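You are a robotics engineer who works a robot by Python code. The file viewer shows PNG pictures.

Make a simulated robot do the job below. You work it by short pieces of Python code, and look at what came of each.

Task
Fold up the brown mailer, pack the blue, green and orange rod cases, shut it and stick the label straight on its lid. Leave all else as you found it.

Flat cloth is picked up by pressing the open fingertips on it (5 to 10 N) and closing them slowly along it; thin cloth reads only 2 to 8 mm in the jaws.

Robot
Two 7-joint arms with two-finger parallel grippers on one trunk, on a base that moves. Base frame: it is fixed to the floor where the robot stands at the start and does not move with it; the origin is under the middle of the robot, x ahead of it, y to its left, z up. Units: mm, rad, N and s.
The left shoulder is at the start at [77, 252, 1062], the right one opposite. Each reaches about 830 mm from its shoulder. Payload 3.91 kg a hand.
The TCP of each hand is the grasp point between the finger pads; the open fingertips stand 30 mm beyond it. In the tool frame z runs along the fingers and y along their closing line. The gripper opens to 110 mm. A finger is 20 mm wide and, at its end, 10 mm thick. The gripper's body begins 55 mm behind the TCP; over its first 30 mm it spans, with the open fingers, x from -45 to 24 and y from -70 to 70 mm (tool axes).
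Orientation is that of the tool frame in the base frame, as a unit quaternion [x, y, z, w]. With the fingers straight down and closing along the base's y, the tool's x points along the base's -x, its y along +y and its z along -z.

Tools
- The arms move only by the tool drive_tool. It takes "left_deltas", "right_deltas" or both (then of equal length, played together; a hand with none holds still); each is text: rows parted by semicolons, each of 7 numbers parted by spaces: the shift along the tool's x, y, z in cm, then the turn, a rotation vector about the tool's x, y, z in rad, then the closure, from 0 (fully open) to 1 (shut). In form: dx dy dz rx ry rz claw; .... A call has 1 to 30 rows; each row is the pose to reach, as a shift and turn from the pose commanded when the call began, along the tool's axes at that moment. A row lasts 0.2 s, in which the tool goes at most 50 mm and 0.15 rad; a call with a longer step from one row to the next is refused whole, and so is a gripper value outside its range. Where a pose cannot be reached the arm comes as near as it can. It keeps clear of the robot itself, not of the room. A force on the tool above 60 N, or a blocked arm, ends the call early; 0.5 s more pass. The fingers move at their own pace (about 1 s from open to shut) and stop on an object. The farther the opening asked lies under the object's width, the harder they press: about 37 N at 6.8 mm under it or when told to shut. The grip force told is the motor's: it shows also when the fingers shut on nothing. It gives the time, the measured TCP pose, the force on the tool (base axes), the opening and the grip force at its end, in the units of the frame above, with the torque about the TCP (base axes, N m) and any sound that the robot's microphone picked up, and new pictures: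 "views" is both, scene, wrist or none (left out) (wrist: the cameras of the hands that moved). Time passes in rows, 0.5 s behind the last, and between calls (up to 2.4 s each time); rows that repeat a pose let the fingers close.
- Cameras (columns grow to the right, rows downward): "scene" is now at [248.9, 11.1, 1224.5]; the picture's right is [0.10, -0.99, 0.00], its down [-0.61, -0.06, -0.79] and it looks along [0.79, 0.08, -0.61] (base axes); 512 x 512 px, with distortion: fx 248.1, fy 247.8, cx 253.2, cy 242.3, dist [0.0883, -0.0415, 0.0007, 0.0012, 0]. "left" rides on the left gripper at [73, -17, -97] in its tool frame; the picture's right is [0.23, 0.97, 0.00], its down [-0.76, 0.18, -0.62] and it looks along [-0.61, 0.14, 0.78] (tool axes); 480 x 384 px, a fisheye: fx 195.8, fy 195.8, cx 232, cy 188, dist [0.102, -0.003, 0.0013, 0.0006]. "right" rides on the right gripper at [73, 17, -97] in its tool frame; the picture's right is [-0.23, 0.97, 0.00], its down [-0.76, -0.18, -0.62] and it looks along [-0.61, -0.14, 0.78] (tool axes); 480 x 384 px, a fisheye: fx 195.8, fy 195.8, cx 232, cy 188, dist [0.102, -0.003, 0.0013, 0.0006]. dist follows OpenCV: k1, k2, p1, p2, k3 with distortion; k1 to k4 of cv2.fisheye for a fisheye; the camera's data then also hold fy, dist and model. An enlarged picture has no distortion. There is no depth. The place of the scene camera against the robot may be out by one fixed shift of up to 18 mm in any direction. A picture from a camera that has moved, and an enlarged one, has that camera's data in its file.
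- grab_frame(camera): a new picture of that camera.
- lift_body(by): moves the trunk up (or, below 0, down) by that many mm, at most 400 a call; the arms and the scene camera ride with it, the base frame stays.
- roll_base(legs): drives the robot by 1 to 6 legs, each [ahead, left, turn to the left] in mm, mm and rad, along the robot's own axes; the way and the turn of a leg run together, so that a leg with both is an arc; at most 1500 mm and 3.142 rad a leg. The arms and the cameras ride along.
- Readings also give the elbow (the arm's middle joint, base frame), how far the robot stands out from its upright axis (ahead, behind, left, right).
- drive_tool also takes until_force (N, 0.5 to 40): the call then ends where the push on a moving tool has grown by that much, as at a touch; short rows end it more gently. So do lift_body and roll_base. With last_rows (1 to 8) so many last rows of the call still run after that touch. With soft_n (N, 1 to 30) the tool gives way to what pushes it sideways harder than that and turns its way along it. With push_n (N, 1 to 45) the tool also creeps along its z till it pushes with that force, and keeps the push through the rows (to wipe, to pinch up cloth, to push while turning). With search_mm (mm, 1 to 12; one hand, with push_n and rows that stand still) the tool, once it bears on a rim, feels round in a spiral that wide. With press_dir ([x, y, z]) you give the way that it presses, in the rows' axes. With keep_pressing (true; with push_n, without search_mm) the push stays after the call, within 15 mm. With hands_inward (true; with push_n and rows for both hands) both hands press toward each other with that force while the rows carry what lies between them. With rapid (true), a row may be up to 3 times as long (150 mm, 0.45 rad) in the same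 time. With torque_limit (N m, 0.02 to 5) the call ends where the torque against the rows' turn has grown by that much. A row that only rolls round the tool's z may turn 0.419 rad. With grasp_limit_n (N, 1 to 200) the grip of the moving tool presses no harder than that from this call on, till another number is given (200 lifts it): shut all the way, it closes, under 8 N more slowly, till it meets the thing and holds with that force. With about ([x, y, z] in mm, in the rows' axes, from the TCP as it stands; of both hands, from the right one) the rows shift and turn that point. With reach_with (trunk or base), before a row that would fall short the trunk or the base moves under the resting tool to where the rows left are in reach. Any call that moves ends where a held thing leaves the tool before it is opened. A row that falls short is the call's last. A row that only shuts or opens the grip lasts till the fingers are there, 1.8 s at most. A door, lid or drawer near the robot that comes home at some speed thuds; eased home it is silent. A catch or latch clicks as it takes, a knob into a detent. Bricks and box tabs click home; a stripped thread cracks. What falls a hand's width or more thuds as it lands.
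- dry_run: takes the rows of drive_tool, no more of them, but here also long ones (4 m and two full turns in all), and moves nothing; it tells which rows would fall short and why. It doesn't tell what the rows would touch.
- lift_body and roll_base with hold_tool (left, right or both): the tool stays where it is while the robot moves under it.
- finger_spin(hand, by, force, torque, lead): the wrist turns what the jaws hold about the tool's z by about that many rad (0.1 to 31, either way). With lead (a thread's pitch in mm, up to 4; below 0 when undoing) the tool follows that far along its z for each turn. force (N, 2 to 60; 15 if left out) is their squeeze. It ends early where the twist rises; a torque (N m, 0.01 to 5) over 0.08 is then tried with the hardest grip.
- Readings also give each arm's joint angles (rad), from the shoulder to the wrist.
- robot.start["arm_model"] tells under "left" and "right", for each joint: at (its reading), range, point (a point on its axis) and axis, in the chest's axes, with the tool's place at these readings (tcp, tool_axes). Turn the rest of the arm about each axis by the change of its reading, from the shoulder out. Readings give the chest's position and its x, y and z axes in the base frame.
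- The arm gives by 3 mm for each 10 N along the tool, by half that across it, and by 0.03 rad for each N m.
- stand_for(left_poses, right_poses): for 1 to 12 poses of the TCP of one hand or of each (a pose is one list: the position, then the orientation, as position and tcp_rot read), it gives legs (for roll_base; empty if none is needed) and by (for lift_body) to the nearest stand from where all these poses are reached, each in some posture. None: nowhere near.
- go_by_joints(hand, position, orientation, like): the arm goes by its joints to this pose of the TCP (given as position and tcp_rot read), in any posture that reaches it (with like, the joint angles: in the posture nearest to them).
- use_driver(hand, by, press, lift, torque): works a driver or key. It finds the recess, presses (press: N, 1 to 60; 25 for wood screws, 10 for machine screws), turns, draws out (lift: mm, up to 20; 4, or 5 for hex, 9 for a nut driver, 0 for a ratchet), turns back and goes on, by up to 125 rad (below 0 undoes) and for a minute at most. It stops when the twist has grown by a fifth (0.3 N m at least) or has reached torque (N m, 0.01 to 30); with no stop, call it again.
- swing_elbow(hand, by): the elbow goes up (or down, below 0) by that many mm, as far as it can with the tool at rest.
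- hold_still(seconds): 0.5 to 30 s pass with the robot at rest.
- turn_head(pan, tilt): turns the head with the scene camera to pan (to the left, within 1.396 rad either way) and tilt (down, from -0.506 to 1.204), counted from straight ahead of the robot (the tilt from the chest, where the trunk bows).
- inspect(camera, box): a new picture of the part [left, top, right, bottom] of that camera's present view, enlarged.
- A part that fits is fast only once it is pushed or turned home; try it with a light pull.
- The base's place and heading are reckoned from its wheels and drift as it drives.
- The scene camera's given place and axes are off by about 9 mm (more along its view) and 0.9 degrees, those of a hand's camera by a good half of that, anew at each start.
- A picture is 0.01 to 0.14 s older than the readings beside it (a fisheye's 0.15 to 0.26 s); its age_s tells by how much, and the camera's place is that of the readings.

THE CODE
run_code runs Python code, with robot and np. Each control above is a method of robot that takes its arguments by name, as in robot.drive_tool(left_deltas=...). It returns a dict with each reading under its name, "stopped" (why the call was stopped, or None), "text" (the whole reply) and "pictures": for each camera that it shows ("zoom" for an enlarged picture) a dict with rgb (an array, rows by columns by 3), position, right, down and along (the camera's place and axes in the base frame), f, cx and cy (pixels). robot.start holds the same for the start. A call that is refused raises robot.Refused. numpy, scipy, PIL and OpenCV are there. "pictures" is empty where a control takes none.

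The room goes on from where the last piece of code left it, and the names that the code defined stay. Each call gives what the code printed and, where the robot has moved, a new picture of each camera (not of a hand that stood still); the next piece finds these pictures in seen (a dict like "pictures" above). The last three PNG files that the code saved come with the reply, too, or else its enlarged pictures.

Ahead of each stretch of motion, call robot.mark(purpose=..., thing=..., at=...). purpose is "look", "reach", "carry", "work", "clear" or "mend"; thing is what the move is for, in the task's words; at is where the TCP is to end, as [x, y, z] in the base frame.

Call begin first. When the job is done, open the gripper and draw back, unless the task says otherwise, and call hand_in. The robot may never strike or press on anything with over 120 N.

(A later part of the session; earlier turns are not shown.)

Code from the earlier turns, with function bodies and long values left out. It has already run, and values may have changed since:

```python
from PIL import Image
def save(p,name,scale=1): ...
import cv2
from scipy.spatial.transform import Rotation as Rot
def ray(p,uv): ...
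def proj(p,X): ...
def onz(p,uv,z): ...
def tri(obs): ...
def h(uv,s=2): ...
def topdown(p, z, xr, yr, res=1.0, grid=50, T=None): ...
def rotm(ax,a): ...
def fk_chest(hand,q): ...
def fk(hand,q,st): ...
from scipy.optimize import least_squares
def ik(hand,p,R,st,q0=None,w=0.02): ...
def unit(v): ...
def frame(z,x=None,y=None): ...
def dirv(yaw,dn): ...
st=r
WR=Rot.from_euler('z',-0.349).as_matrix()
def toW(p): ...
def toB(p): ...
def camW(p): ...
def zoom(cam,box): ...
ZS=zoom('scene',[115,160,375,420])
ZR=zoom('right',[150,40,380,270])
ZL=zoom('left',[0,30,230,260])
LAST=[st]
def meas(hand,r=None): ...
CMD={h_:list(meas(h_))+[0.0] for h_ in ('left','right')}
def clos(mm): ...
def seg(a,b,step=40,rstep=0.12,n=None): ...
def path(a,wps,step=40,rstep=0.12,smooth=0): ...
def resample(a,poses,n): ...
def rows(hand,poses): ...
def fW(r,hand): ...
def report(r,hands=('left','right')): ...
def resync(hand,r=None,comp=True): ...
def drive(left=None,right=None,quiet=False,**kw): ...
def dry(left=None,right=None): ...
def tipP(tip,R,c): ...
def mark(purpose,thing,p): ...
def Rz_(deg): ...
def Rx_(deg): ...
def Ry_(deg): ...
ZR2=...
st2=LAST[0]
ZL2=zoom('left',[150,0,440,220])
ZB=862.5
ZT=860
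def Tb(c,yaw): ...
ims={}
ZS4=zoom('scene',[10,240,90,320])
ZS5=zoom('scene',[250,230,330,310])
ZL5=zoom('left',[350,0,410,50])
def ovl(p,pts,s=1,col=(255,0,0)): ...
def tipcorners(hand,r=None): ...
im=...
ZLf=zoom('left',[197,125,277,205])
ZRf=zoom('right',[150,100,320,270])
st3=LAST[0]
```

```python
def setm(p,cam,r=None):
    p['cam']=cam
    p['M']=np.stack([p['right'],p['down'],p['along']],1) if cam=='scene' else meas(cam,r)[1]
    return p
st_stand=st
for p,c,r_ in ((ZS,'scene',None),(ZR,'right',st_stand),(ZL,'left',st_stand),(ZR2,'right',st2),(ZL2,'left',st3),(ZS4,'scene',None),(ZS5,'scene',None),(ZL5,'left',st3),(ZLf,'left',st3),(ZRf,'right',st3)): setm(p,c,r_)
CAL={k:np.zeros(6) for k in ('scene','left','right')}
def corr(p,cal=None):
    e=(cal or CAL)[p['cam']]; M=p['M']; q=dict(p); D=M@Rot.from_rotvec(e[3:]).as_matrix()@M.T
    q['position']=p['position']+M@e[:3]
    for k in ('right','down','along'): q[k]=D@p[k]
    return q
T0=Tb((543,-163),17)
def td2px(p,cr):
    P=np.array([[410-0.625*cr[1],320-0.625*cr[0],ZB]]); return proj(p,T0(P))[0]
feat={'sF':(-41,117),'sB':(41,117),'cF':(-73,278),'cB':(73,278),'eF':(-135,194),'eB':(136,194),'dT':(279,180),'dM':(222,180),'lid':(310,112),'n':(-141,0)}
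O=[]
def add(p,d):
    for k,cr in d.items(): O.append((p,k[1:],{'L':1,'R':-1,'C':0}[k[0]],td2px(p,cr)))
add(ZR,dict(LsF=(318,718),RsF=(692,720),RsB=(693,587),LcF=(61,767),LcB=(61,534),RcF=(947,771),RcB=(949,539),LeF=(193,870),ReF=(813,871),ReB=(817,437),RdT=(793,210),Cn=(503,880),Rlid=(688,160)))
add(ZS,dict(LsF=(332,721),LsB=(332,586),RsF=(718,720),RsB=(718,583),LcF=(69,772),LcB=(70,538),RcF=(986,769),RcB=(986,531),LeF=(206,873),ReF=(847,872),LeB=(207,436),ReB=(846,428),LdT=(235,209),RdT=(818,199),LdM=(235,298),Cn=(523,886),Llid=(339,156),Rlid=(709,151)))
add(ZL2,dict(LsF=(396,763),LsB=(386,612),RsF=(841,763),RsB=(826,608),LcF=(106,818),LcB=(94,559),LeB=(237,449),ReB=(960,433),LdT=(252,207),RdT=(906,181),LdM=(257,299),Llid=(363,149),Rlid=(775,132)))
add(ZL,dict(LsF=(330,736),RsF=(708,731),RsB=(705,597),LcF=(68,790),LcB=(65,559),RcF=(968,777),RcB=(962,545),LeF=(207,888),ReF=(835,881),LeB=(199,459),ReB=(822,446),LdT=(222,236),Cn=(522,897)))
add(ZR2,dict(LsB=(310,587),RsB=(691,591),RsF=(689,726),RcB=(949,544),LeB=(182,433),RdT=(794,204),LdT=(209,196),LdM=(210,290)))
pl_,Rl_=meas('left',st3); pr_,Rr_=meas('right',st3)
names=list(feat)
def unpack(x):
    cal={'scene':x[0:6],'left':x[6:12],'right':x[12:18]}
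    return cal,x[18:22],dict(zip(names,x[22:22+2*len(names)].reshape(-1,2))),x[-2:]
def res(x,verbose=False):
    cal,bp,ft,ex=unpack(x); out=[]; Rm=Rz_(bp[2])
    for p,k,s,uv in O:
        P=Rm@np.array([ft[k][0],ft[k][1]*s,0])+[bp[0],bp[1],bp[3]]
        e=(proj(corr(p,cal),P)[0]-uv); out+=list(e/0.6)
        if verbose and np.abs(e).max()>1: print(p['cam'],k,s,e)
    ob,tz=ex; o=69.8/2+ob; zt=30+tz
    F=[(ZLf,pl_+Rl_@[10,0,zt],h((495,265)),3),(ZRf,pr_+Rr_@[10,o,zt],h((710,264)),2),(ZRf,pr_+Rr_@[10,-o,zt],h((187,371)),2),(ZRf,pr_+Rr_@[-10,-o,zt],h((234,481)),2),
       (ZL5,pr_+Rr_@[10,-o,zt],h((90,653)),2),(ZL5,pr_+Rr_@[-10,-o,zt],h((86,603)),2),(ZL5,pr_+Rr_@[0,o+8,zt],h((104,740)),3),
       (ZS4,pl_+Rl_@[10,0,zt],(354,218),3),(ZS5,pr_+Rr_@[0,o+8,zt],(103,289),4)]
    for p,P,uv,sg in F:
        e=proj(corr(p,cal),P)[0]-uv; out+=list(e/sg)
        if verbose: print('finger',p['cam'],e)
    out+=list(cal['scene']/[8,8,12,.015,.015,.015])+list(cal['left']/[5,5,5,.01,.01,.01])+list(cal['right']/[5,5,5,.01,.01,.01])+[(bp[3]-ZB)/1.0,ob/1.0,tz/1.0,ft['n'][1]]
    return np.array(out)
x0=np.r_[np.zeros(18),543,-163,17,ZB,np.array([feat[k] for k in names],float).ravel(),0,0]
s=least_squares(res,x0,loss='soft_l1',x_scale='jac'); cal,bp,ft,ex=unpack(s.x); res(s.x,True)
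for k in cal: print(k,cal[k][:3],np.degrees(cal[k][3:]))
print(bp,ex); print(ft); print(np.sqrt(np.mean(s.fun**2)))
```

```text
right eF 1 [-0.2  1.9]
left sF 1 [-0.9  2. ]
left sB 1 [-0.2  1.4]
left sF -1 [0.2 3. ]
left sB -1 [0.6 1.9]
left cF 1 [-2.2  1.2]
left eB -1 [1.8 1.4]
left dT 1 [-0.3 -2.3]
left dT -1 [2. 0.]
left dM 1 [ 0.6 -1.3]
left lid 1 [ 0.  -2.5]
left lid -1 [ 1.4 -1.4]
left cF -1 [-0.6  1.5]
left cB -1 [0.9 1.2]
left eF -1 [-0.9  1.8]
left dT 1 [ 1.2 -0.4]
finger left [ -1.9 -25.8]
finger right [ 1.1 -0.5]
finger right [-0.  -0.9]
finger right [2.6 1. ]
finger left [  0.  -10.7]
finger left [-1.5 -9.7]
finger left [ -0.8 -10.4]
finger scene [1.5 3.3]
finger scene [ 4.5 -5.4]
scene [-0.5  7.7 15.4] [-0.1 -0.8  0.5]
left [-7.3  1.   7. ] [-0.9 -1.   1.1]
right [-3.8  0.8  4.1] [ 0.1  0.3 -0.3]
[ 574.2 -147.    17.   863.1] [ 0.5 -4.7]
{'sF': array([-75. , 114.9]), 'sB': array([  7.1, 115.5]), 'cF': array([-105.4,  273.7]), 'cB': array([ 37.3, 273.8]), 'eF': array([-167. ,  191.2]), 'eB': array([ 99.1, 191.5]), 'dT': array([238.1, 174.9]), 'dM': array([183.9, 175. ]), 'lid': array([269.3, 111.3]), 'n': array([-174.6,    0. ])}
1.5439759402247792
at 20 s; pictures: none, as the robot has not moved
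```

```python
grp={id(ZR):0,id(ZR2):1,id(ZRf):None,id(ZL):2,id(ZL2):3,id(ZL5):3}
def corr2(p,cal,ex6):
    q=corr(p,cal); g=grp.get(id(p))
    if g is not None:
        e=ex6[g]; D=Rot.from_rotvec(e[3:]).as_matrix(); q['position']=q['position']+e[:3]
        for k in ('right','down','along'): q[k]=D@q[k]
    return q
def res2(xx,verbose=False,sp=2,sr=0.004):
    x=xx[:-24]; e6=xx[-24:].reshape(4,6)
    cal,bp,ft,ex=unpack(x); out=[]; Rm=Rz_(bp[2])
    for p,k,s,uv in O:
        P=Rm@np.array([ft[k][0],ft[k][1]*s,0])+[bp[0],bp[1],bp[3]]
        e=(proj(corr2(p,cal,e6),P)[0]-uv); out+=list(e/0.6)
        if verbose and np.abs(e).max()>1: print(p['cam'],grp.get(id(p)),k,s,e)
    ob,tz=ex; o=69.8/2+ob; zt=30+tz
    F=[(ZLf,pl_+Rl_@[10,0,zt],h((495,265)),3),(ZRf,pr_+Rr_@[10,o,zt],h((710,264)),2),(ZRf,pr_+Rr_@[10,-o,zt],h((187,371)),2),(ZRf,pr_+Rr_@[-10,-o,zt],h((234,481)),2),
       (ZL5,pr_+Rr_@[10,-o,zt],h((90,653)),3),(ZL5,pr_+Rr_@[-10,-o,zt],h((86,603)),3),(ZL5,pr_+Rr_@[0,o+8,zt],h((104,740)),4),
       (ZS4,pl_+Rl_@[10,0,zt],(354,218),6),(ZS5,pr_+Rr_@[0,o+8,zt],(103,289),5)]
    for p,P,uv,sg in F:
        e=proj(corr2(p,cal,e6),P)[0]-uv; out+=list(e/sg)
        if verbose: print('finger',p['cam'],e)
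    out+=list(cal['scene']/[8,8,12,.015,.015,.015])+list(cal['left']/[5,5,5,.01,.01,.01])+list(cal['right']/[5,5,5,.01,.01,.01])+[(bp[3]-ZB)/1.0,ob/1.0,tz/1.0,ft['n'][1],(ft['sF'][0]+ft['sB'][0])*10]
    out+=list((e6/[sp,sp,sp,sr,sr,sr]).ravel())
    return np.array(out)
s=least_squares(res2,np.r_[x0,np.zeros(24)],x_scale='jac'); cal,bp,ft,ex=unpack(s.x[:-24]); res2(s.x,True)
for k in cal: print(k,cal[k][:3],np.degrees(cal[k][3:]))
for e in s.x[-24:].reshape(4,6): print(e[:3],np.degrees(e[3:]))
print(bp,ex); print(ft); print(np.sqrt(np.mean(s.fun**2)))
for p,r_ in ((ZL,st_stand),(ZL2,st3),(ZL5,st3),(ZLf,st3)):
    pp,RR=meas('left',r_); print(RR.T@(p['position']-pp),p['f'],p['cx'],p['cy'])
```

```text
right 0 eF 1 [-0.1  1.4]
finger left [ 0.1 -1. ]
finger right [-0.2 -0.4]
finger right [-0.3 -1.6]
finger right [1.9 0.2]
finger left [-2.5 -8.4]
finger left [-4.3 -7.1]
finger left [-3.6 -7.5]
finger scene [7.5 5.4]
finger scene [-1.1  3.2]
scene [ 1.8  5.2 17.8] [-0.2 -1.   0.3]
left [-3.9  0.4  8.5] [-0.5 -0.9  0.9]
right [-3.5  0.4  6.8] [-0.1  0.3 -0.6]
[ 2.4 -2.3  1.7] [-0.2 -0.1  0. ]
[ 1.9 -2.8  2.3] [ 0. -0.  0.]
[ 3.5 -0.3  0.5] [-0.  -0.1  0.5]
[-0.8 -0.1 -0.5] [ 0.4 -0.4 -0.5]
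[ 544.6 -159.    17.3  863.1] [ 0.5 -1.4]
{'sF': array([-41. , 115.1]), 'sB': array([ 41. , 115.4]), 'cF': array([-71.4, 273.8]), 'cB': array([ 71.3, 273.9]), 'eF': array([-133.3,  191.3]), 'eB': array([132.9, 191.4]), 'dT': array([271.5, 174.9]), 'dM': array([217.4, 174.6]), 'lid': array([302.3, 111.2]), 'n': array([-140.7,    0. ])}
0.7466281094255374
[ 72.3 -16.1 -98. ] 175.6 376.4 376.4
[ 73.4 -17.4 -98.2] 176.9 100.5 379.1
[ 72.6 -18.5 -99.1] 346.4 -263.0 742.7
[ 72.6 -18.5 -99.1] 1134.7 209.1 379.5
at 20 s; pictures: none, as the robot has not moved
```

```python
CAL={k:v.copy() for k,v in cal.items()}
def C(p,cam,r=None): return corr(setm(camW(p),cam,r))
def cz(cam,box):
    return corr(setm(zoom(cam,box),cam))
im=topdown(corr(ZS),863,(-160,380),(-10,290),0.4,10,T=Tb(bp[:2],bp[2]))
Image.fromarray(im).save('a.png')
Image.fromarray(topdown(corr(ZS),860,(300,1000),(-520,200),0.7,50)).save('b.png')
```

```text
at 20 s; pictures: a.png, b.png
```

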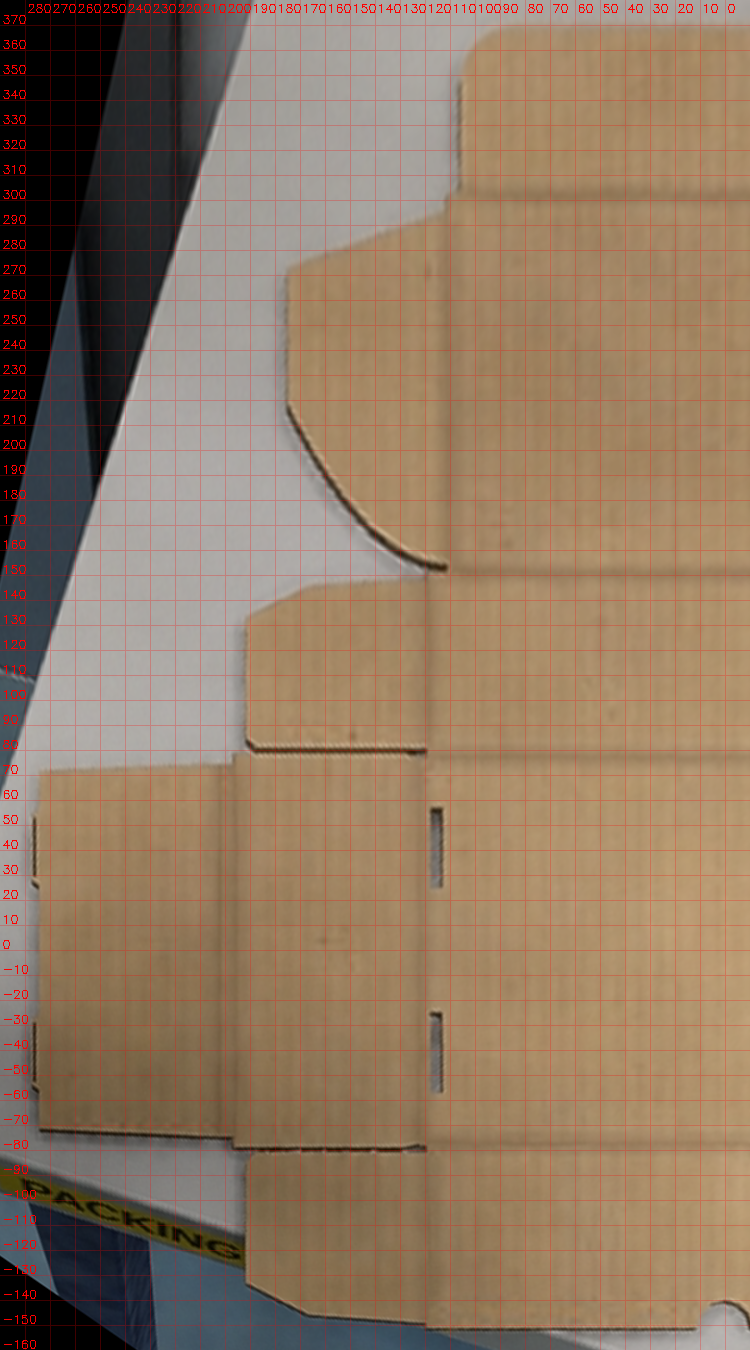

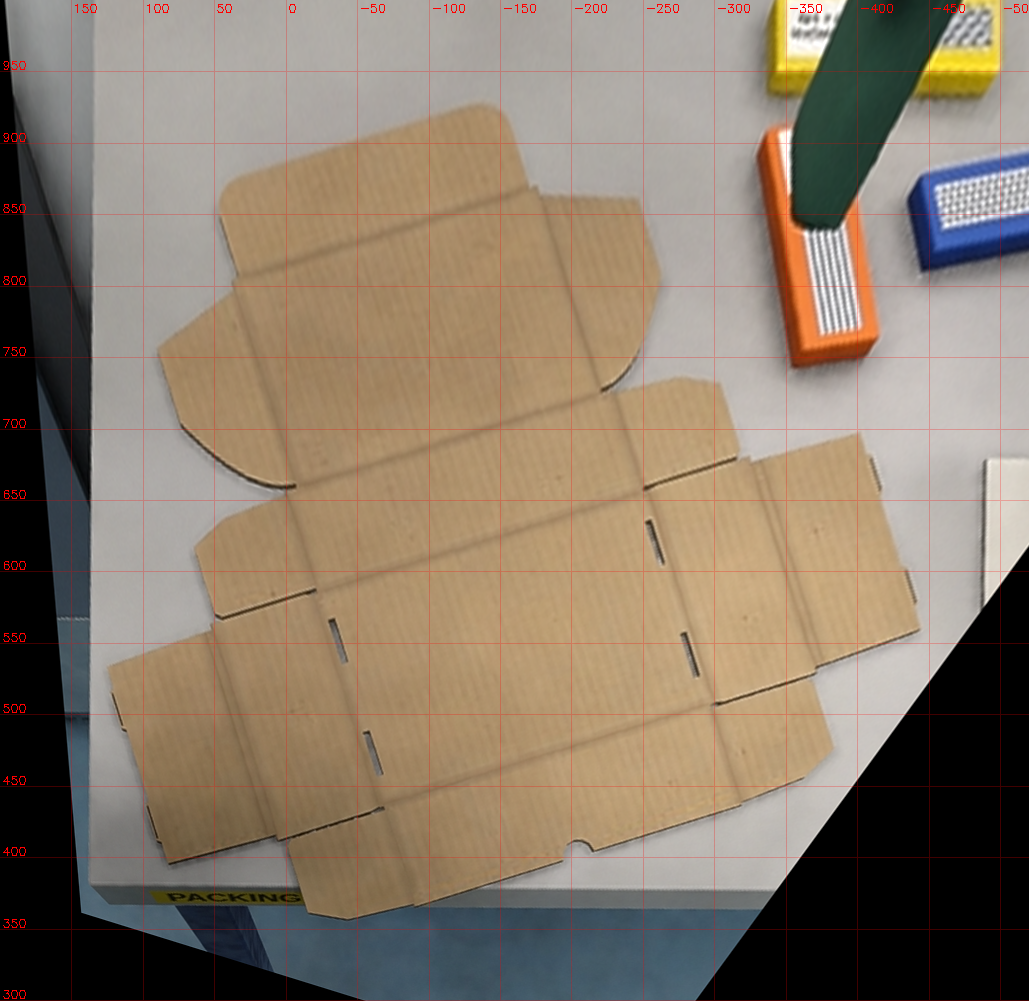

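```python
BP=np.array([bp[0],bp[1],bp[2]])
def moveblank(hand,pose0,pose1,n):
    p,R,c=CMD[hand]; out=[]
    loc=Rz_(-pose0[2])@(p-[pose0[0],pose0[1],0]); Rl=Rz_(-pose0[2])@R
    for t in np.arange(1,n+1)/n:
        t=0.5*t+0.5*(3*t*t-2*t**3)
        q=np.array(pose0)+(np.array(pose1)-pose0)*t
        out.append([Rz_(q[2])@loc+[q[0],q[1],0],Rz_(q[2])@Rl,c])
    return out
ps=[list(CMD['right'])]*3+moveblank('right',BP,(455,8,0),13)
ps+= [ps[-1]]
dry(right=ps)
mark('carry','brown mailer (slide to the bench corner)',ps[-1][0])
pd=(CMD['right'][1].T@np.array([0,0,-1.])).tolist()
r=drive(right=ps,push_n=14,press_dir=pd,keep_pressing=True)
```

```text
DRY: every row is in reach
t 23.4 stopped: None
  left tcp [642.5 269.  920.8] tip [650.8 246.  903.5] err [ 0.9  0.9 -1.4] rerr 0.008 F [-0.6 -0.7  1. ] open 0.1 grip 29.1 q [1.48, 0.77, -1.18, 1.05, 2.18, -1.03, 1.82] elb [ 288.4  457.2 1076.2]
  right tcp [442.3 -52.5 893.4] tip [459.1 -52.7 868.5] err [ 0.3 -2.2 -0.5] rerr 0.017 F [ 2.5 -3.4 11.9] open 69.4 grip 0.1 q [1.57, 0.4, -1.63, 2.08, -2.56, 1.64, -1.46] elb [ 343.4 -358.3 1068.2]
  > right joints allow a turn about the tool's z of: [4.887, -2.443]
at 23 s; pictures: scene, right
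```

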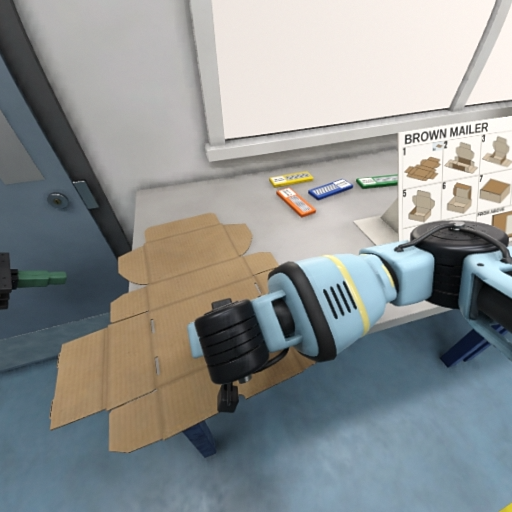

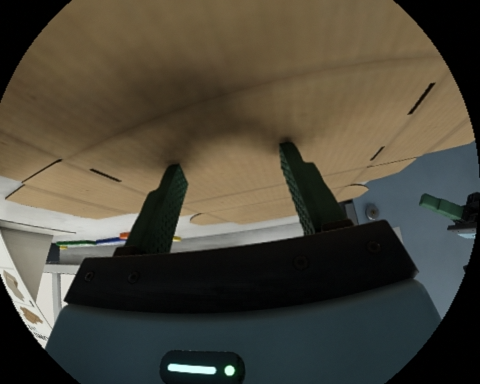

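```python
Z=cz('scene',[30,180,330,480]); ZLn=cz('left',[130,0,440,230])
Image.fromarray(topdown(Z,863,(250,900),(-330,330),0.65,50)).save('a.png')
Image.fromarray(topdown(ZLn,863,(250,900),(-330,330),0.65,50)).save('b.png')
save(ZLn,'c.png',2)
```

```text
at 23 s; pictures: a.png, b.png, c.png
```

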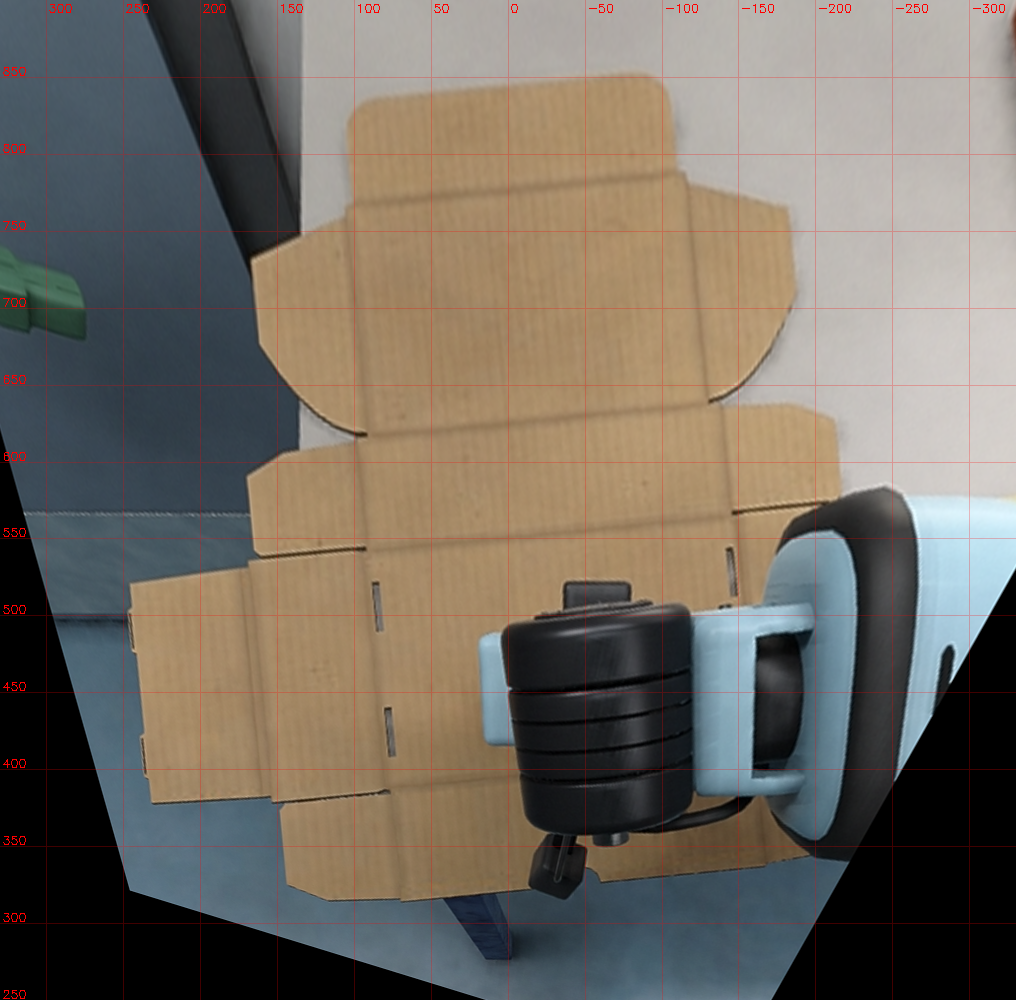

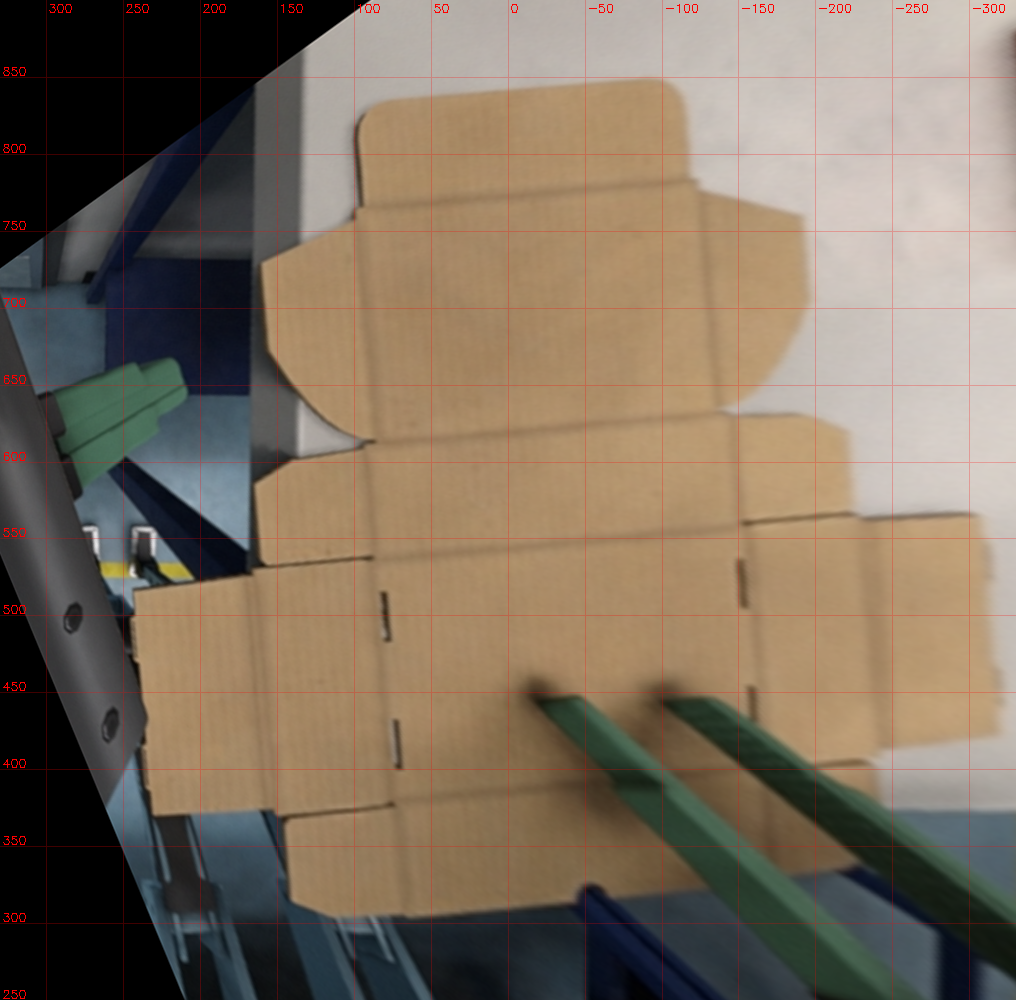

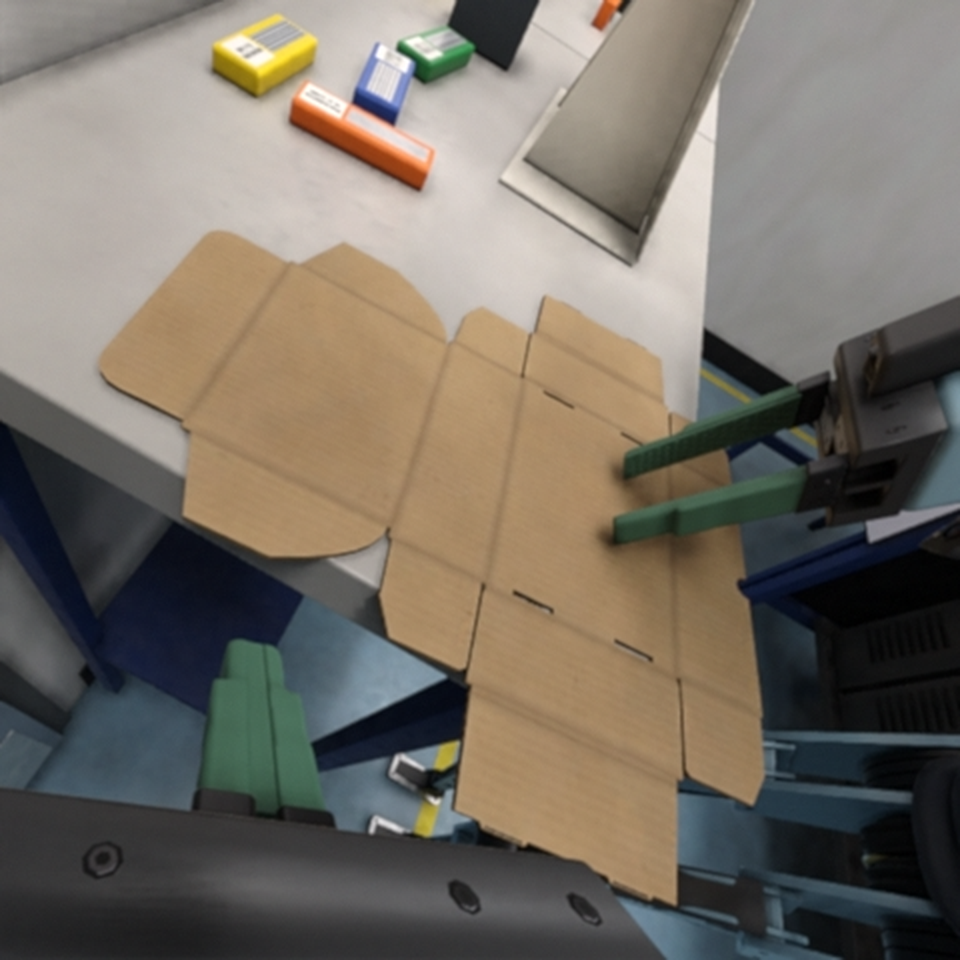

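```python
from matplotlib.path import Path as MPath
```

```text
Traceback (most recent call last):
  File "code29", line 2, in <module>
    from matplotlib.path import Path as MPath
ModuleNotFoundError: No module named 'matplotlib'
at 23 s; pictures: none, as the robot has not moved
```

```python
def H4(R=np.eye(3),t=(0,0,0)):
    M=np.eye(4);M[:3,:3]=R;M[:3,3]=t;return M
def hinge(pt,ax,deg):
    R=rotm(ax,np.radians(deg)); pt=np.array(pt,float); return H4(R,pt-R@pt)
def mir(P,s): return [(u,v*s) for u,v in P]
PAN={}  # name: (parent, hinge point, axis, polygon in flat coords)
PAN['floor']=(None,None,None,[(-77.5,-121),(77.5,-121),(77.5,121),(-77.5,121)])
PAN['front']=('floor',(-77.5,0,0),(0,1,0),[(-77.5,-119),(-150.5,-119),(-150.5,119),(-77.5,119)])
PAN['back']=('floor',(77.5,0,0),(0,-1,0),[(77.5,-119),(151,-119),(151,119),(77.5,119)])
PAN['lid']=('back',(151,0,0),(0,-1,0),[(151,-111),(302,-111),(302,111),(151,111)])
PAN['tuck']=('lid',(302,0,0),(0,-1,0),[(302,-106),(352,-106),(364,-101),(369,-90),(369,90),(364,101),(352,106),(302,106)])
for s_,n_ in ((1,'L'),(-1,'R')):
    PAN['ef'+n_]=('front',(0,118*s_,0),(s_,0,0),mir([(-80,118),(-149,118),(-145,166),(-133,191),(-80,191)],s_))
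    PAN['eb'+n_]=('back',(0,118*s_,0),(s_,0,0),mir([(80,118),(149,118),(145,166),(133,191),(80,191)],s_))
    PAN['dust'+n_]=('lid',(0,110.5*s_,0),(s_,0,0),mir([(154,110.5),(157,124),(168,140),(188,157),(217,175),(272,175),(295,110.5)],s_))
    PAN['side'+n_]=('floor',(0,121*s_,0),(s_,0,0),mir([(-78,121),(78,121),(78,196),(-78,196)],s_))
    PAN['strip'+n_]=('side'+n_,(0,196*s_,0),(s_,0,0),mir([(-74,196),(74,196),(74,201.5),(-74,201.5)],s_))
    PAN['in'+n_]=('strip'+n_,(0,201.5*s_,0),(s_,0,0),mir([(-74,201.5),(74,201.5),(71.5,274),(-71.5,274)],s_))
ZM=861.5
def boxT(pose): return H4(Rz_(pose[2]),(pose[0],pose[1],ZM))
def panelT(ang,B):
    T={}
    for k,(par,pt,ax,_) in PAN.items():
        T[k]=B if par is None else T[par]@hinge(pt,ax,ang.get(k,0))
    return T
def ap(T,P): return np.array(P,float)@T[:3,:3].T+T[:3,3]
def draw(p,ang,B,s=2,only=None,col=(255,0,0),im=None):
    if im is None: im=np.array(Image.fromarray(p['rgb']).resize((p['rgb'].shape[1]*s,p['rgb'].shape[0]*s),Image.LANCZOS))
    T=panelT(ang,B)
    for k in PAN:
        if only and k not in only: continue
        P=np.array([(u,v,0) for u,v in PAN[k][3]]); P=np.vstack([P,P[:1]])
        Q=np.vstack([np.linspace(P[i],P[i+1],8) for i in range(len(P)-1)]); X=ap(T[k],Q)
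        ok=(X-p['position'])@p['along']>5
        uv=(proj(p,X)+.5)*s-.5
        for i in range(len(uv)-1):
            if ok[i] and ok[i+1] and np.abs(uv[i:i+2]).max()<5000: cv2.line(im,tuple((uv[i]*16).astype(int)),tuple((uv[i+1]*16).astype(int)),col,1,cv2.LINE_AA,4)
    return im
def boxpts(x,y,z,d):
    g=[np.linspace(a,b,max(2,int(np.ceil((b-a)/d))+1)) for a,b in (x,y,z)]
    P=np.stack(np.meshgrid(*g,indexing='ij'),-1).reshape(-1,3)
    m=np.zeros(len(P),bool)
    for i,(a,b) in enumerate((x,y,z)): m|=np.isclose(P[:,i],a)|np.isclose(P[:,i],b)
    return P[m]
def handpts(hand,op):
    o=op/2; F=[];Bd=[]
    for s in (1,-1):
        f=np.vstack([boxpts((-10,10),(o,o+10),(8,30),2.5),boxpts((-10,10),(o,o+15),(-40,8),3),boxpts((-11,11),(o,o+17),(-55,-40),4)]); f[:,1]*=s; F.append(f)
    cy=-17 if hand=='left' else 17
    Bd=[boxpts((-24,24),(-62,62),(-125,-55),6),boxpts((-45,-24),(-20,20),(-125,-62),6),boxpts((58,95),(cy-20,cy+20),(-128,-85),6),boxpts((30,70),(cy-10,cy+10),(-150,-120),8)]
    th=np.linspace(0,2*np.pi,30,endpoint=False)
    Bd.append(np.array([[46*np.cos(a),46*np.sin(a),z] for a in th for z in np.arange(-240,-124,10)]))
    return F[0],F[1],np.vstack(Bd)
def polyd(Q,poly):
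    # signed in-plane distance (negative inside)
    P=np.array(poly,float); A=P; Bp=np.roll(P,-1,0); E=Bp-A
    t=np.clip(((Q[:,None,:]-A)*E).sum(-1)/(E*E).sum(-1),0,1); d=np.linalg.norm(Q[:,None,:]-A-t[...,None]*E,axis=-1).min(1)
    x,y=Q[:,0:1],Q[:,1:2]
    with np.errstate(divide='ignore',invalid='ignore'):
        ins=(((A[:,1]>y)!=(Bp[:,1]>y))&(x<E[:,0]*(y-A[:,1])/E[:,1]+A[:,0])).sum(1)%2==1
    return np.where(ins,-d,d)
def pdist(X,T,k):
    Q=ap(np.linalg.inv(T[k]),X); d=polyd(Q[:,:2],PAN[k][3]); return np.hypot(np.maximum(d,0),Q[:,2])
def tabled(X):
    d=np.stack([380-X[:,0],X[:,1]-136,X[:,2]-ZT,822-X[:,2]],1)
    return np.where((d<0).all(1),d.max(1),np.linalg.norm(np.maximum(d,0),axis=1))
def clear(hand,pose,ang,B,th=12):
    p,R,c=pose; f1,f2,bd=handpts(hand,110*(1-c)); T=panelT(ang,B); out={}
    for nm,P in (('f+',f1),('f-',f2),('B',bd)):
        X=P@R.T+p
        for k in PAN:
            d=pdist(X,T,k).min()-1.2
            if d<th: out[nm+':'+k]=round(float(d))
        d=tabled(X).min()
        if d<th: out[nm+':table']=round(float(d))
    return out
def touch(hand,R,c,ang,B,main,uv,keys,side=-1,which=(0,1)):
    # put the finger tip at flat coords uv of panel main, offset along its normal till the fingers just touch keys from the outer side
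    T=panelT(ang,B); n=T[main][:3,2]; hp=handpts(hand,110*(1-c)); F=np.vstack([hp[i] for i in which])
    yo=0 if len(which)==2 else (1 if which[0]==0 else -1)*(55*(1-c)+5)
    p=ap(T[main],[uv[0],uv[1],0])-30*R[:,2]-yo*R[:,1]
    X=F@R.T+p; best=None
    for k in keys:
        Q=ap(np.linalg.inv(T[k]),X); ins=polyd(Q[:,:2],PAN[k][3])<0.5
        if ins.any():
            m=(-side*Q[ins,2]).max(); best=m if best is None else max(best,m)
    return [p+side*n*(best+1.3),R,c]
BP=np.array([476.5,-35,5.6]); B=boxT(BP)
Image.fromarray(draw(Z,{},B)).save('a.png')
Rb=Rz_(BP[2])
plan=[]
for th,r_,v_,yaw,pit in [(0,152,160,-68,35),(4,150,160,-68,35),(9,146,156,-70,34),(16,136,143,-74,32),(26,118,128,-80,30),(38,98,115,-86,28),(52,80,106,-92,27),(66,66,102,-97,26),(80,60,102,-98,25),(93,58,102,-98,25),(105,58,102,-98,25),(116,58,102,-98,25)]:
    R=Rb@frame(dirv(yaw,pit),x=(0,0,1)); ang={'back':th}
    ps=touch('left',R,1,ang,B,'back',(77.5+r_,v_),['back','lid','dustL','ebL'])
    q,e,er,pts=ik('left',toB(ps[0]),WR@ps[1],LAST[0])
    plan.append(ps); print(th,ps[0]+30*R[:,2],clear('left',ps,ang,B),round(e,1),np.round(q,2).tolist(),clear('right',CMD['right'],ang,B,30))
```

```text
0 [689.3 146.6 835.9] {'f+:dustL': 0, 'f+:table': 1, 'f-:dustL': 0, 'f-:table': 6} 0.0 [1.25, 0.42, -0.76, 0.93, 1.64, -0.95, 2.01] {'f+:floor': -1, 'f+:table': 0, 'f-:floor': -1, 'f-:table': 0}
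4 [688.8 146.6 845.1] {'f+:dustL': 0, 'f+:table': 1, 'f-:dustL': 1, 'f-:table': 6} 0.0 [1.26, 0.44, -0.78, 0.96, 1.65, -0.94, 2.04] {'f+:floor': -1, 'f+:table': 0, 'f-:floor': -1, 'f-:table': 0}
9 [686.5 142.3 855.3] {'f+:dustL': 0, 'f+:table': -1, 'f-:dustL': 1, 'f-:table': 3} 0.0 [1.26, 0.44, -0.75, 0.96, 1.66, -0.98, 2.01] {'f+:floor': -1, 'f+:table': 0, 'f-:floor': -1, 'f-:table': 0}
16 [679.2 128.6 865.9] {'f+:dustL': 0, 'f+:table': -3, 'f-:dustL': 1, 'f-:table': -3} 0.0 [1.27, 0.42, -0.75, 0.95, 1.71, -1.03, 1.95] {'f+:floor': -1, 'f+:table': 0, 'f-:floor': -1, 'f-:table': 0}
26 [663.1 111.9 879.4] {'f+:dustL': 0, 'f+:table': 11, 'f-:dustL': 2, 'f-:table': 11} 0.0 [1.26, 0.4, -0.69, 0.97, 1.72, -1.12, 1.89] {'f+:floor': -1, 'f+:table': 0, 'f-:floor': -1, 'f-:table': 0}
38 [641.3  96.7 893.4] {'f+:dustL': 0, 'f-:dustL': 4, 'B:dustL': 4} 0.0 [1.25, 0.4, -0.68, 1.01, 1.76, -1.19, 1.85] {'f+:floor': -1, 'f+:table': 0, 'f-:floor': -1, 'f-:table': 0}
52 [616.2  85.2 905.8] {'f+:lid': 12, 'f+:dustL': 0, 'f-:dustL': 6, 'B:dustL': 1} 0.0 [1.25, 0.42, -0.72, 1.07, 1.82, -1.25, 1.84] {'f+:floor': -1, 'f+:table': 0, 'f-:floor': -1, 'f-:table': 0}
66 [590.1  78.6 913. ] {'f+:back': 3, 'f+:lid': 6, 'f+:ebL': 4, 'f+:dustL': 0, 'f-:dustL': 11, 'B:dustL': -1} 0.0 [1.24, 0.45, -0.74, 1.14, 1.87, -1.29, 1.82] {'f+:floor': -1, 'f+:table': 0, 'f-:floor': -1, 'f-:table': 0}
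80 [569.5  76.6 917.9] {'f+:back': 1, 'f+:lid': 3, 'f+:ebL': 0, 'f+:dustL': 0, 'B:dustL': -1} 0.0 [1.19, 0.49, -0.73, 1.25, 1.88, -1.28, 1.86] {'f+:floor': -1, 'f+:table': 0, 'f-:floor': -1, 'f-:table': 0}
93 [553.5  75.  920.1] {'f+:back': 1, 'f+:lid': 4, 'f+:ebL': 0, 'f+:dustL': 1, 'f-:back': 12, 'B:dustL': 8} 0.0 [1.16, 0.52, -0.72, 1.34, 1.88, -1.25, 1.9] {'f+:floor': -1, 'f+:table': 0, 'f-:floor': -1, 'f-:table': 0}
105 [540.9  73.8 920.8] {'f+:back': 0, 'f+:lid': 5, 'f+:ebL': 0, 'f+:dustL': 4, 'f-:back': 10, 'B:dustL': 7} 0.0 [1.13, 0.55, -0.72, 1.41, 1.87, -1.23, 1.93] {'f+:floor': -1, 'f+:table': 0, 'f-:floor': -1, 'f-:table': 0}
116 [530.6  72.8 919.6] {'f+:back': 0, 'f+:lid': 7, 'f+:ebL': 2, 'f+:dustL': 8, 'f-:back': 9, 'B:dustL': 5} 0.0 [1.1, 0.56, -0.72, 1.46, 1.87, -1.21, 1.95] {'f+:floor': -1, 'f+:table': 0, 'f-:floor': -1, 'f-:table': 0}
at 23 s; pictures: a.png
```

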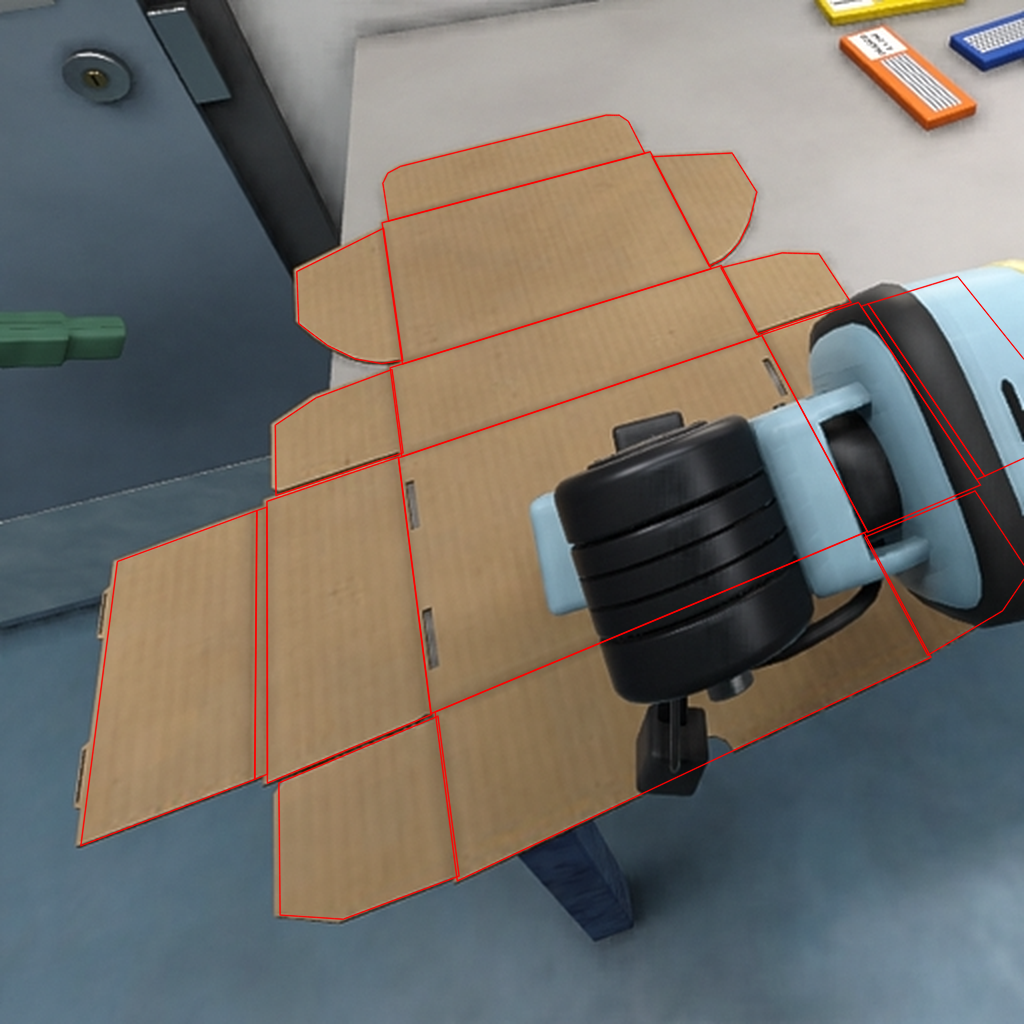

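```python
plan=[]
tab=[(0,152,168,-68,33),(4,150,168,-68,33),(9,146,164,-70,32),(16,136,152,-74,30),(26,118,134,-80,27),(38,98,120,-86,23),(52,80,112,-92,20),(66,66,109,-97,18),(80,60,108,-98,18),(93,58,107,-98,18),(105,58,107,-98,18),(116,58,107,-98,18)]
for th,r_,v_,yaw,pit in tab:
    R=Rb@frame(dirv(yaw,pit),x=(0,0,1)); ang={'back':th}
    ps=touch('left',R,1,ang,B,'back',(77.5+r_,v_),['back','lid','dustL','ebL'])
    plan.append(ps); print(th,ps[0]+30*R[:,2],clear('left',ps,ang,B))
pre=[plan[0][0]+[-12,32,2],plan[0][1],1]; pre2=[plan[0][0]+[0,3,-7],plan[0][1],1]
print(clear('left',pre,{},B),clear('left',pre2,{},B))
pl=path(CMD['left'],[pre,pre2],step=30)+plan[:6]
print([clear('left',q,{},B) for q in pl[:-6]])
d=dry(left=pl+plan[6:])
```

```text
0 [688.5 154.6 841.2] {'f+:dustL': 0, 'f+:table': 9, 'f-:dustL': 2}
4 [687.6 154.5 850.8] {'f+:dustL': 0, 'f+:table': 9, 'f-:dustL': 2}
9 [684.8 150.2 861.4] {'f+:dustL': 0, 'f+:table': 9, 'f-:dustL': 2}
16 [676.5 137.3 872.3] {'f+:dustL': 0, 'f+:table': 4, 'f-:dustL': 1, 'f-:table': 7}
26 [659.9 117.6 884.8] {'f+:dustL': 0, 'f-:dustL': 2}
38 [636.8 101.3 898.7] {'f+:dustL': 0, 'f-:dustL': 4}
52 [610.2  90.6 910. ] {'f+:back': 11, 'f+:lid': 8, 'f+:ebL': 9, 'f+:dustL': 0, 'f-:dustL': 8, 'B:dustL': 11}
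66 [585.3  85.2 914.8] {'f+:back': 2, 'f+:lid': 3, 'f+:ebL': 0, 'f+:dustL': 3, 'f-:back': 12, 'f-:lid': 12, 'f-:dustL': 11, 'B:ebL': 10, 'B:dustL': 9}
80 [568.3  82.5 918. ] {'f+:back': 2, 'f+:lid': 4, 'f+:ebL': 0, 'f+:dustL': 6, 'f-:back': 12, 'B:ebL': 9, 'B:dustL': 12}
93 [553.   80.  920.1] {'f+:back': 2, 'f+:lid': 4, 'f+:ebL': 0, 'f+:dustL': 4, 'f-:back': 12, 'B:ebL': 9}
105 [540.9  78.8 920.9] {'f+:back': 0, 'f+:lid': 5, 'f+:ebL': 0, 'f+:dustL': 5, 'f-:back': 10, 'f-:ebL': 11, 'B:ebL': 11}
116 [530.4  77.8 919.8] {'f+:back': 0, 'f+:lid': 8, 'f+:ebL': 1, 'f+:dustL': 9, 'f-:back': 9, 'f-:ebL': 11}
{} {'f+:dustL': 7, 'f-:dustL': 9}
[{}, {}, {}, {'f+:dustL': 12}, {'f+:dustL': 7, 'f-:dustL': 9}]
DRY: every row is in reach
at 23 s; pictures: scene
```

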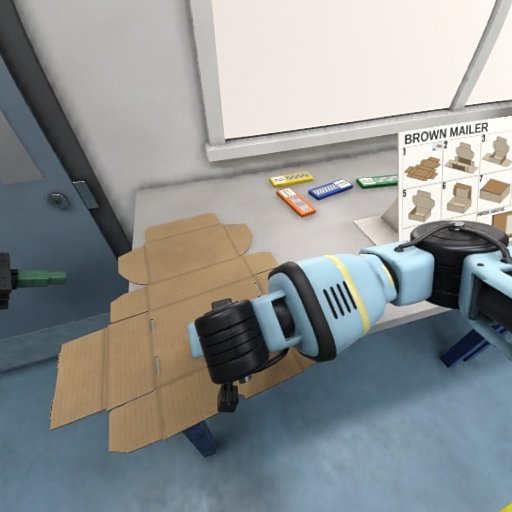

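```python
mark('work','brown mailer (hold the floor down)',CMD['right'][0])
pd=(CMD['right'][1].T@np.array([0,0,-1.])).tolist()
r=drive(right=[list(CMD['right'])]*2,push_n=22,press_dir=pd,keep_pressing=True)
mark('work','brown mailer (fold up the back wall)',plan[-1][0])
r=drive(left=pl+[pl[-1]])
Z=cz('scene',[30,130,330,430]); Image.fromarray(draw(Z,{'back':38},B)).save('a.png')
```

```text
t 24.0 stopped: None
  left tcp [642.4 268.  920.1] tip [650.6 245.  902.7] err [ 0.8 -0.1 -2.1] rerr 0.008 F [0.1 0.4 0.8] open 0.1 grip 28.8 q [1.48, 0.77, -1.18, 1.05, 2.18, -1.03, 1.82] elb [ 288.4  457.2 1076.2]
  right tcp [442.2 -52.5 893.2] tip [459.  -52.6 868.4] err [-0.5 -0.4  2.6] rerr 0.003 F [ 0.4 -7.4 20.5] open 69.4 grip 0.1 q [1.57, 0.4, -1.64, 2.08, -2.57, 1.63, -1.46] elb [ 340.6 -359.9 1064.7]
  > right joints allow a turn about the tool's z of: [4.887, -2.443]
t 26.7 stopped: None
  left tcp [632.2 134.8 910.5] tip [636.9 107.7 898.5] err [0.  6.3 0.1] rerr 0.010 F [ 3.5  6.9 -2.2] open 0.1 grip 28.7 q [1.38, 0.55, -1.1, 1.01, 2.25, -1.01, 1.68] elb [ 311.1  393.4 1034.2]
  right tcp [440.8 -51.7 892.7] tip [457.7 -51.9 867.9] err [-2.7 -0.3  4.6] rerr 0.004 F [ 0.2 -6.8 21.9] open 69.3 grip 0.0 q [1.57, 0.4, -1.64, 2.08, -2.57, 1.64, -1.46] elb [ 346.9 -359.7 1067.4]
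  > left joints allow a turn about the tool's z of: [4.712, -1.571]
at 27 s; pictures: scene, left, a.png
```

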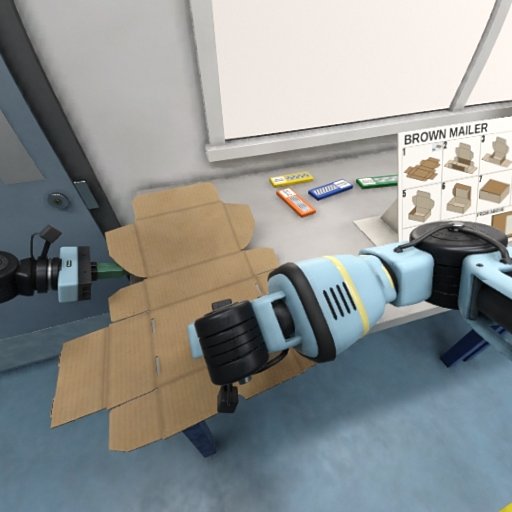

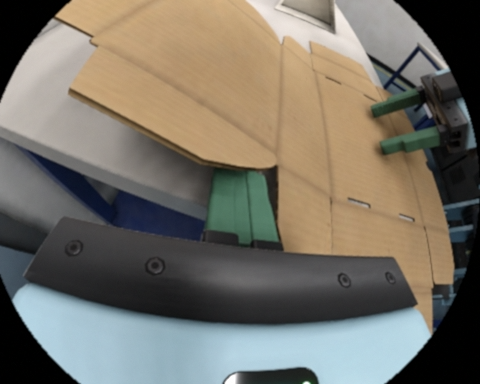

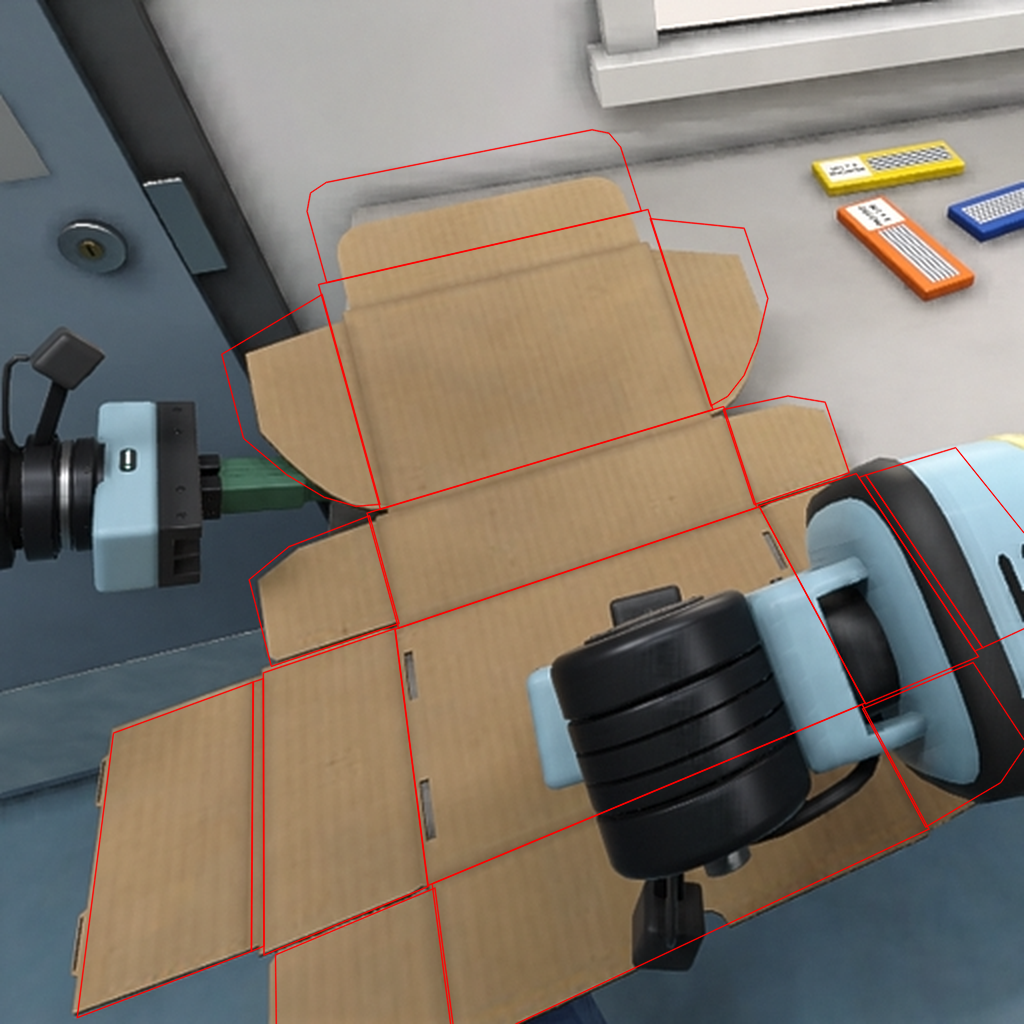

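```python
ZLn=cz('left',[180,120,330,270]); save(ZLn,'a.png',2)
Z2=cz('scene',[90,235,170,315]); Image.fromarray(ovl(Z2,tipcorners('left'),2)).save('b.png')
Lf=C(seen['left'],'left'); Image.fromarray(draw(Lf,{'back':33,'lid':-6},B)).save('c.png')
```

```text
at 27 s; pictures: a.png, b.png, c.png
```

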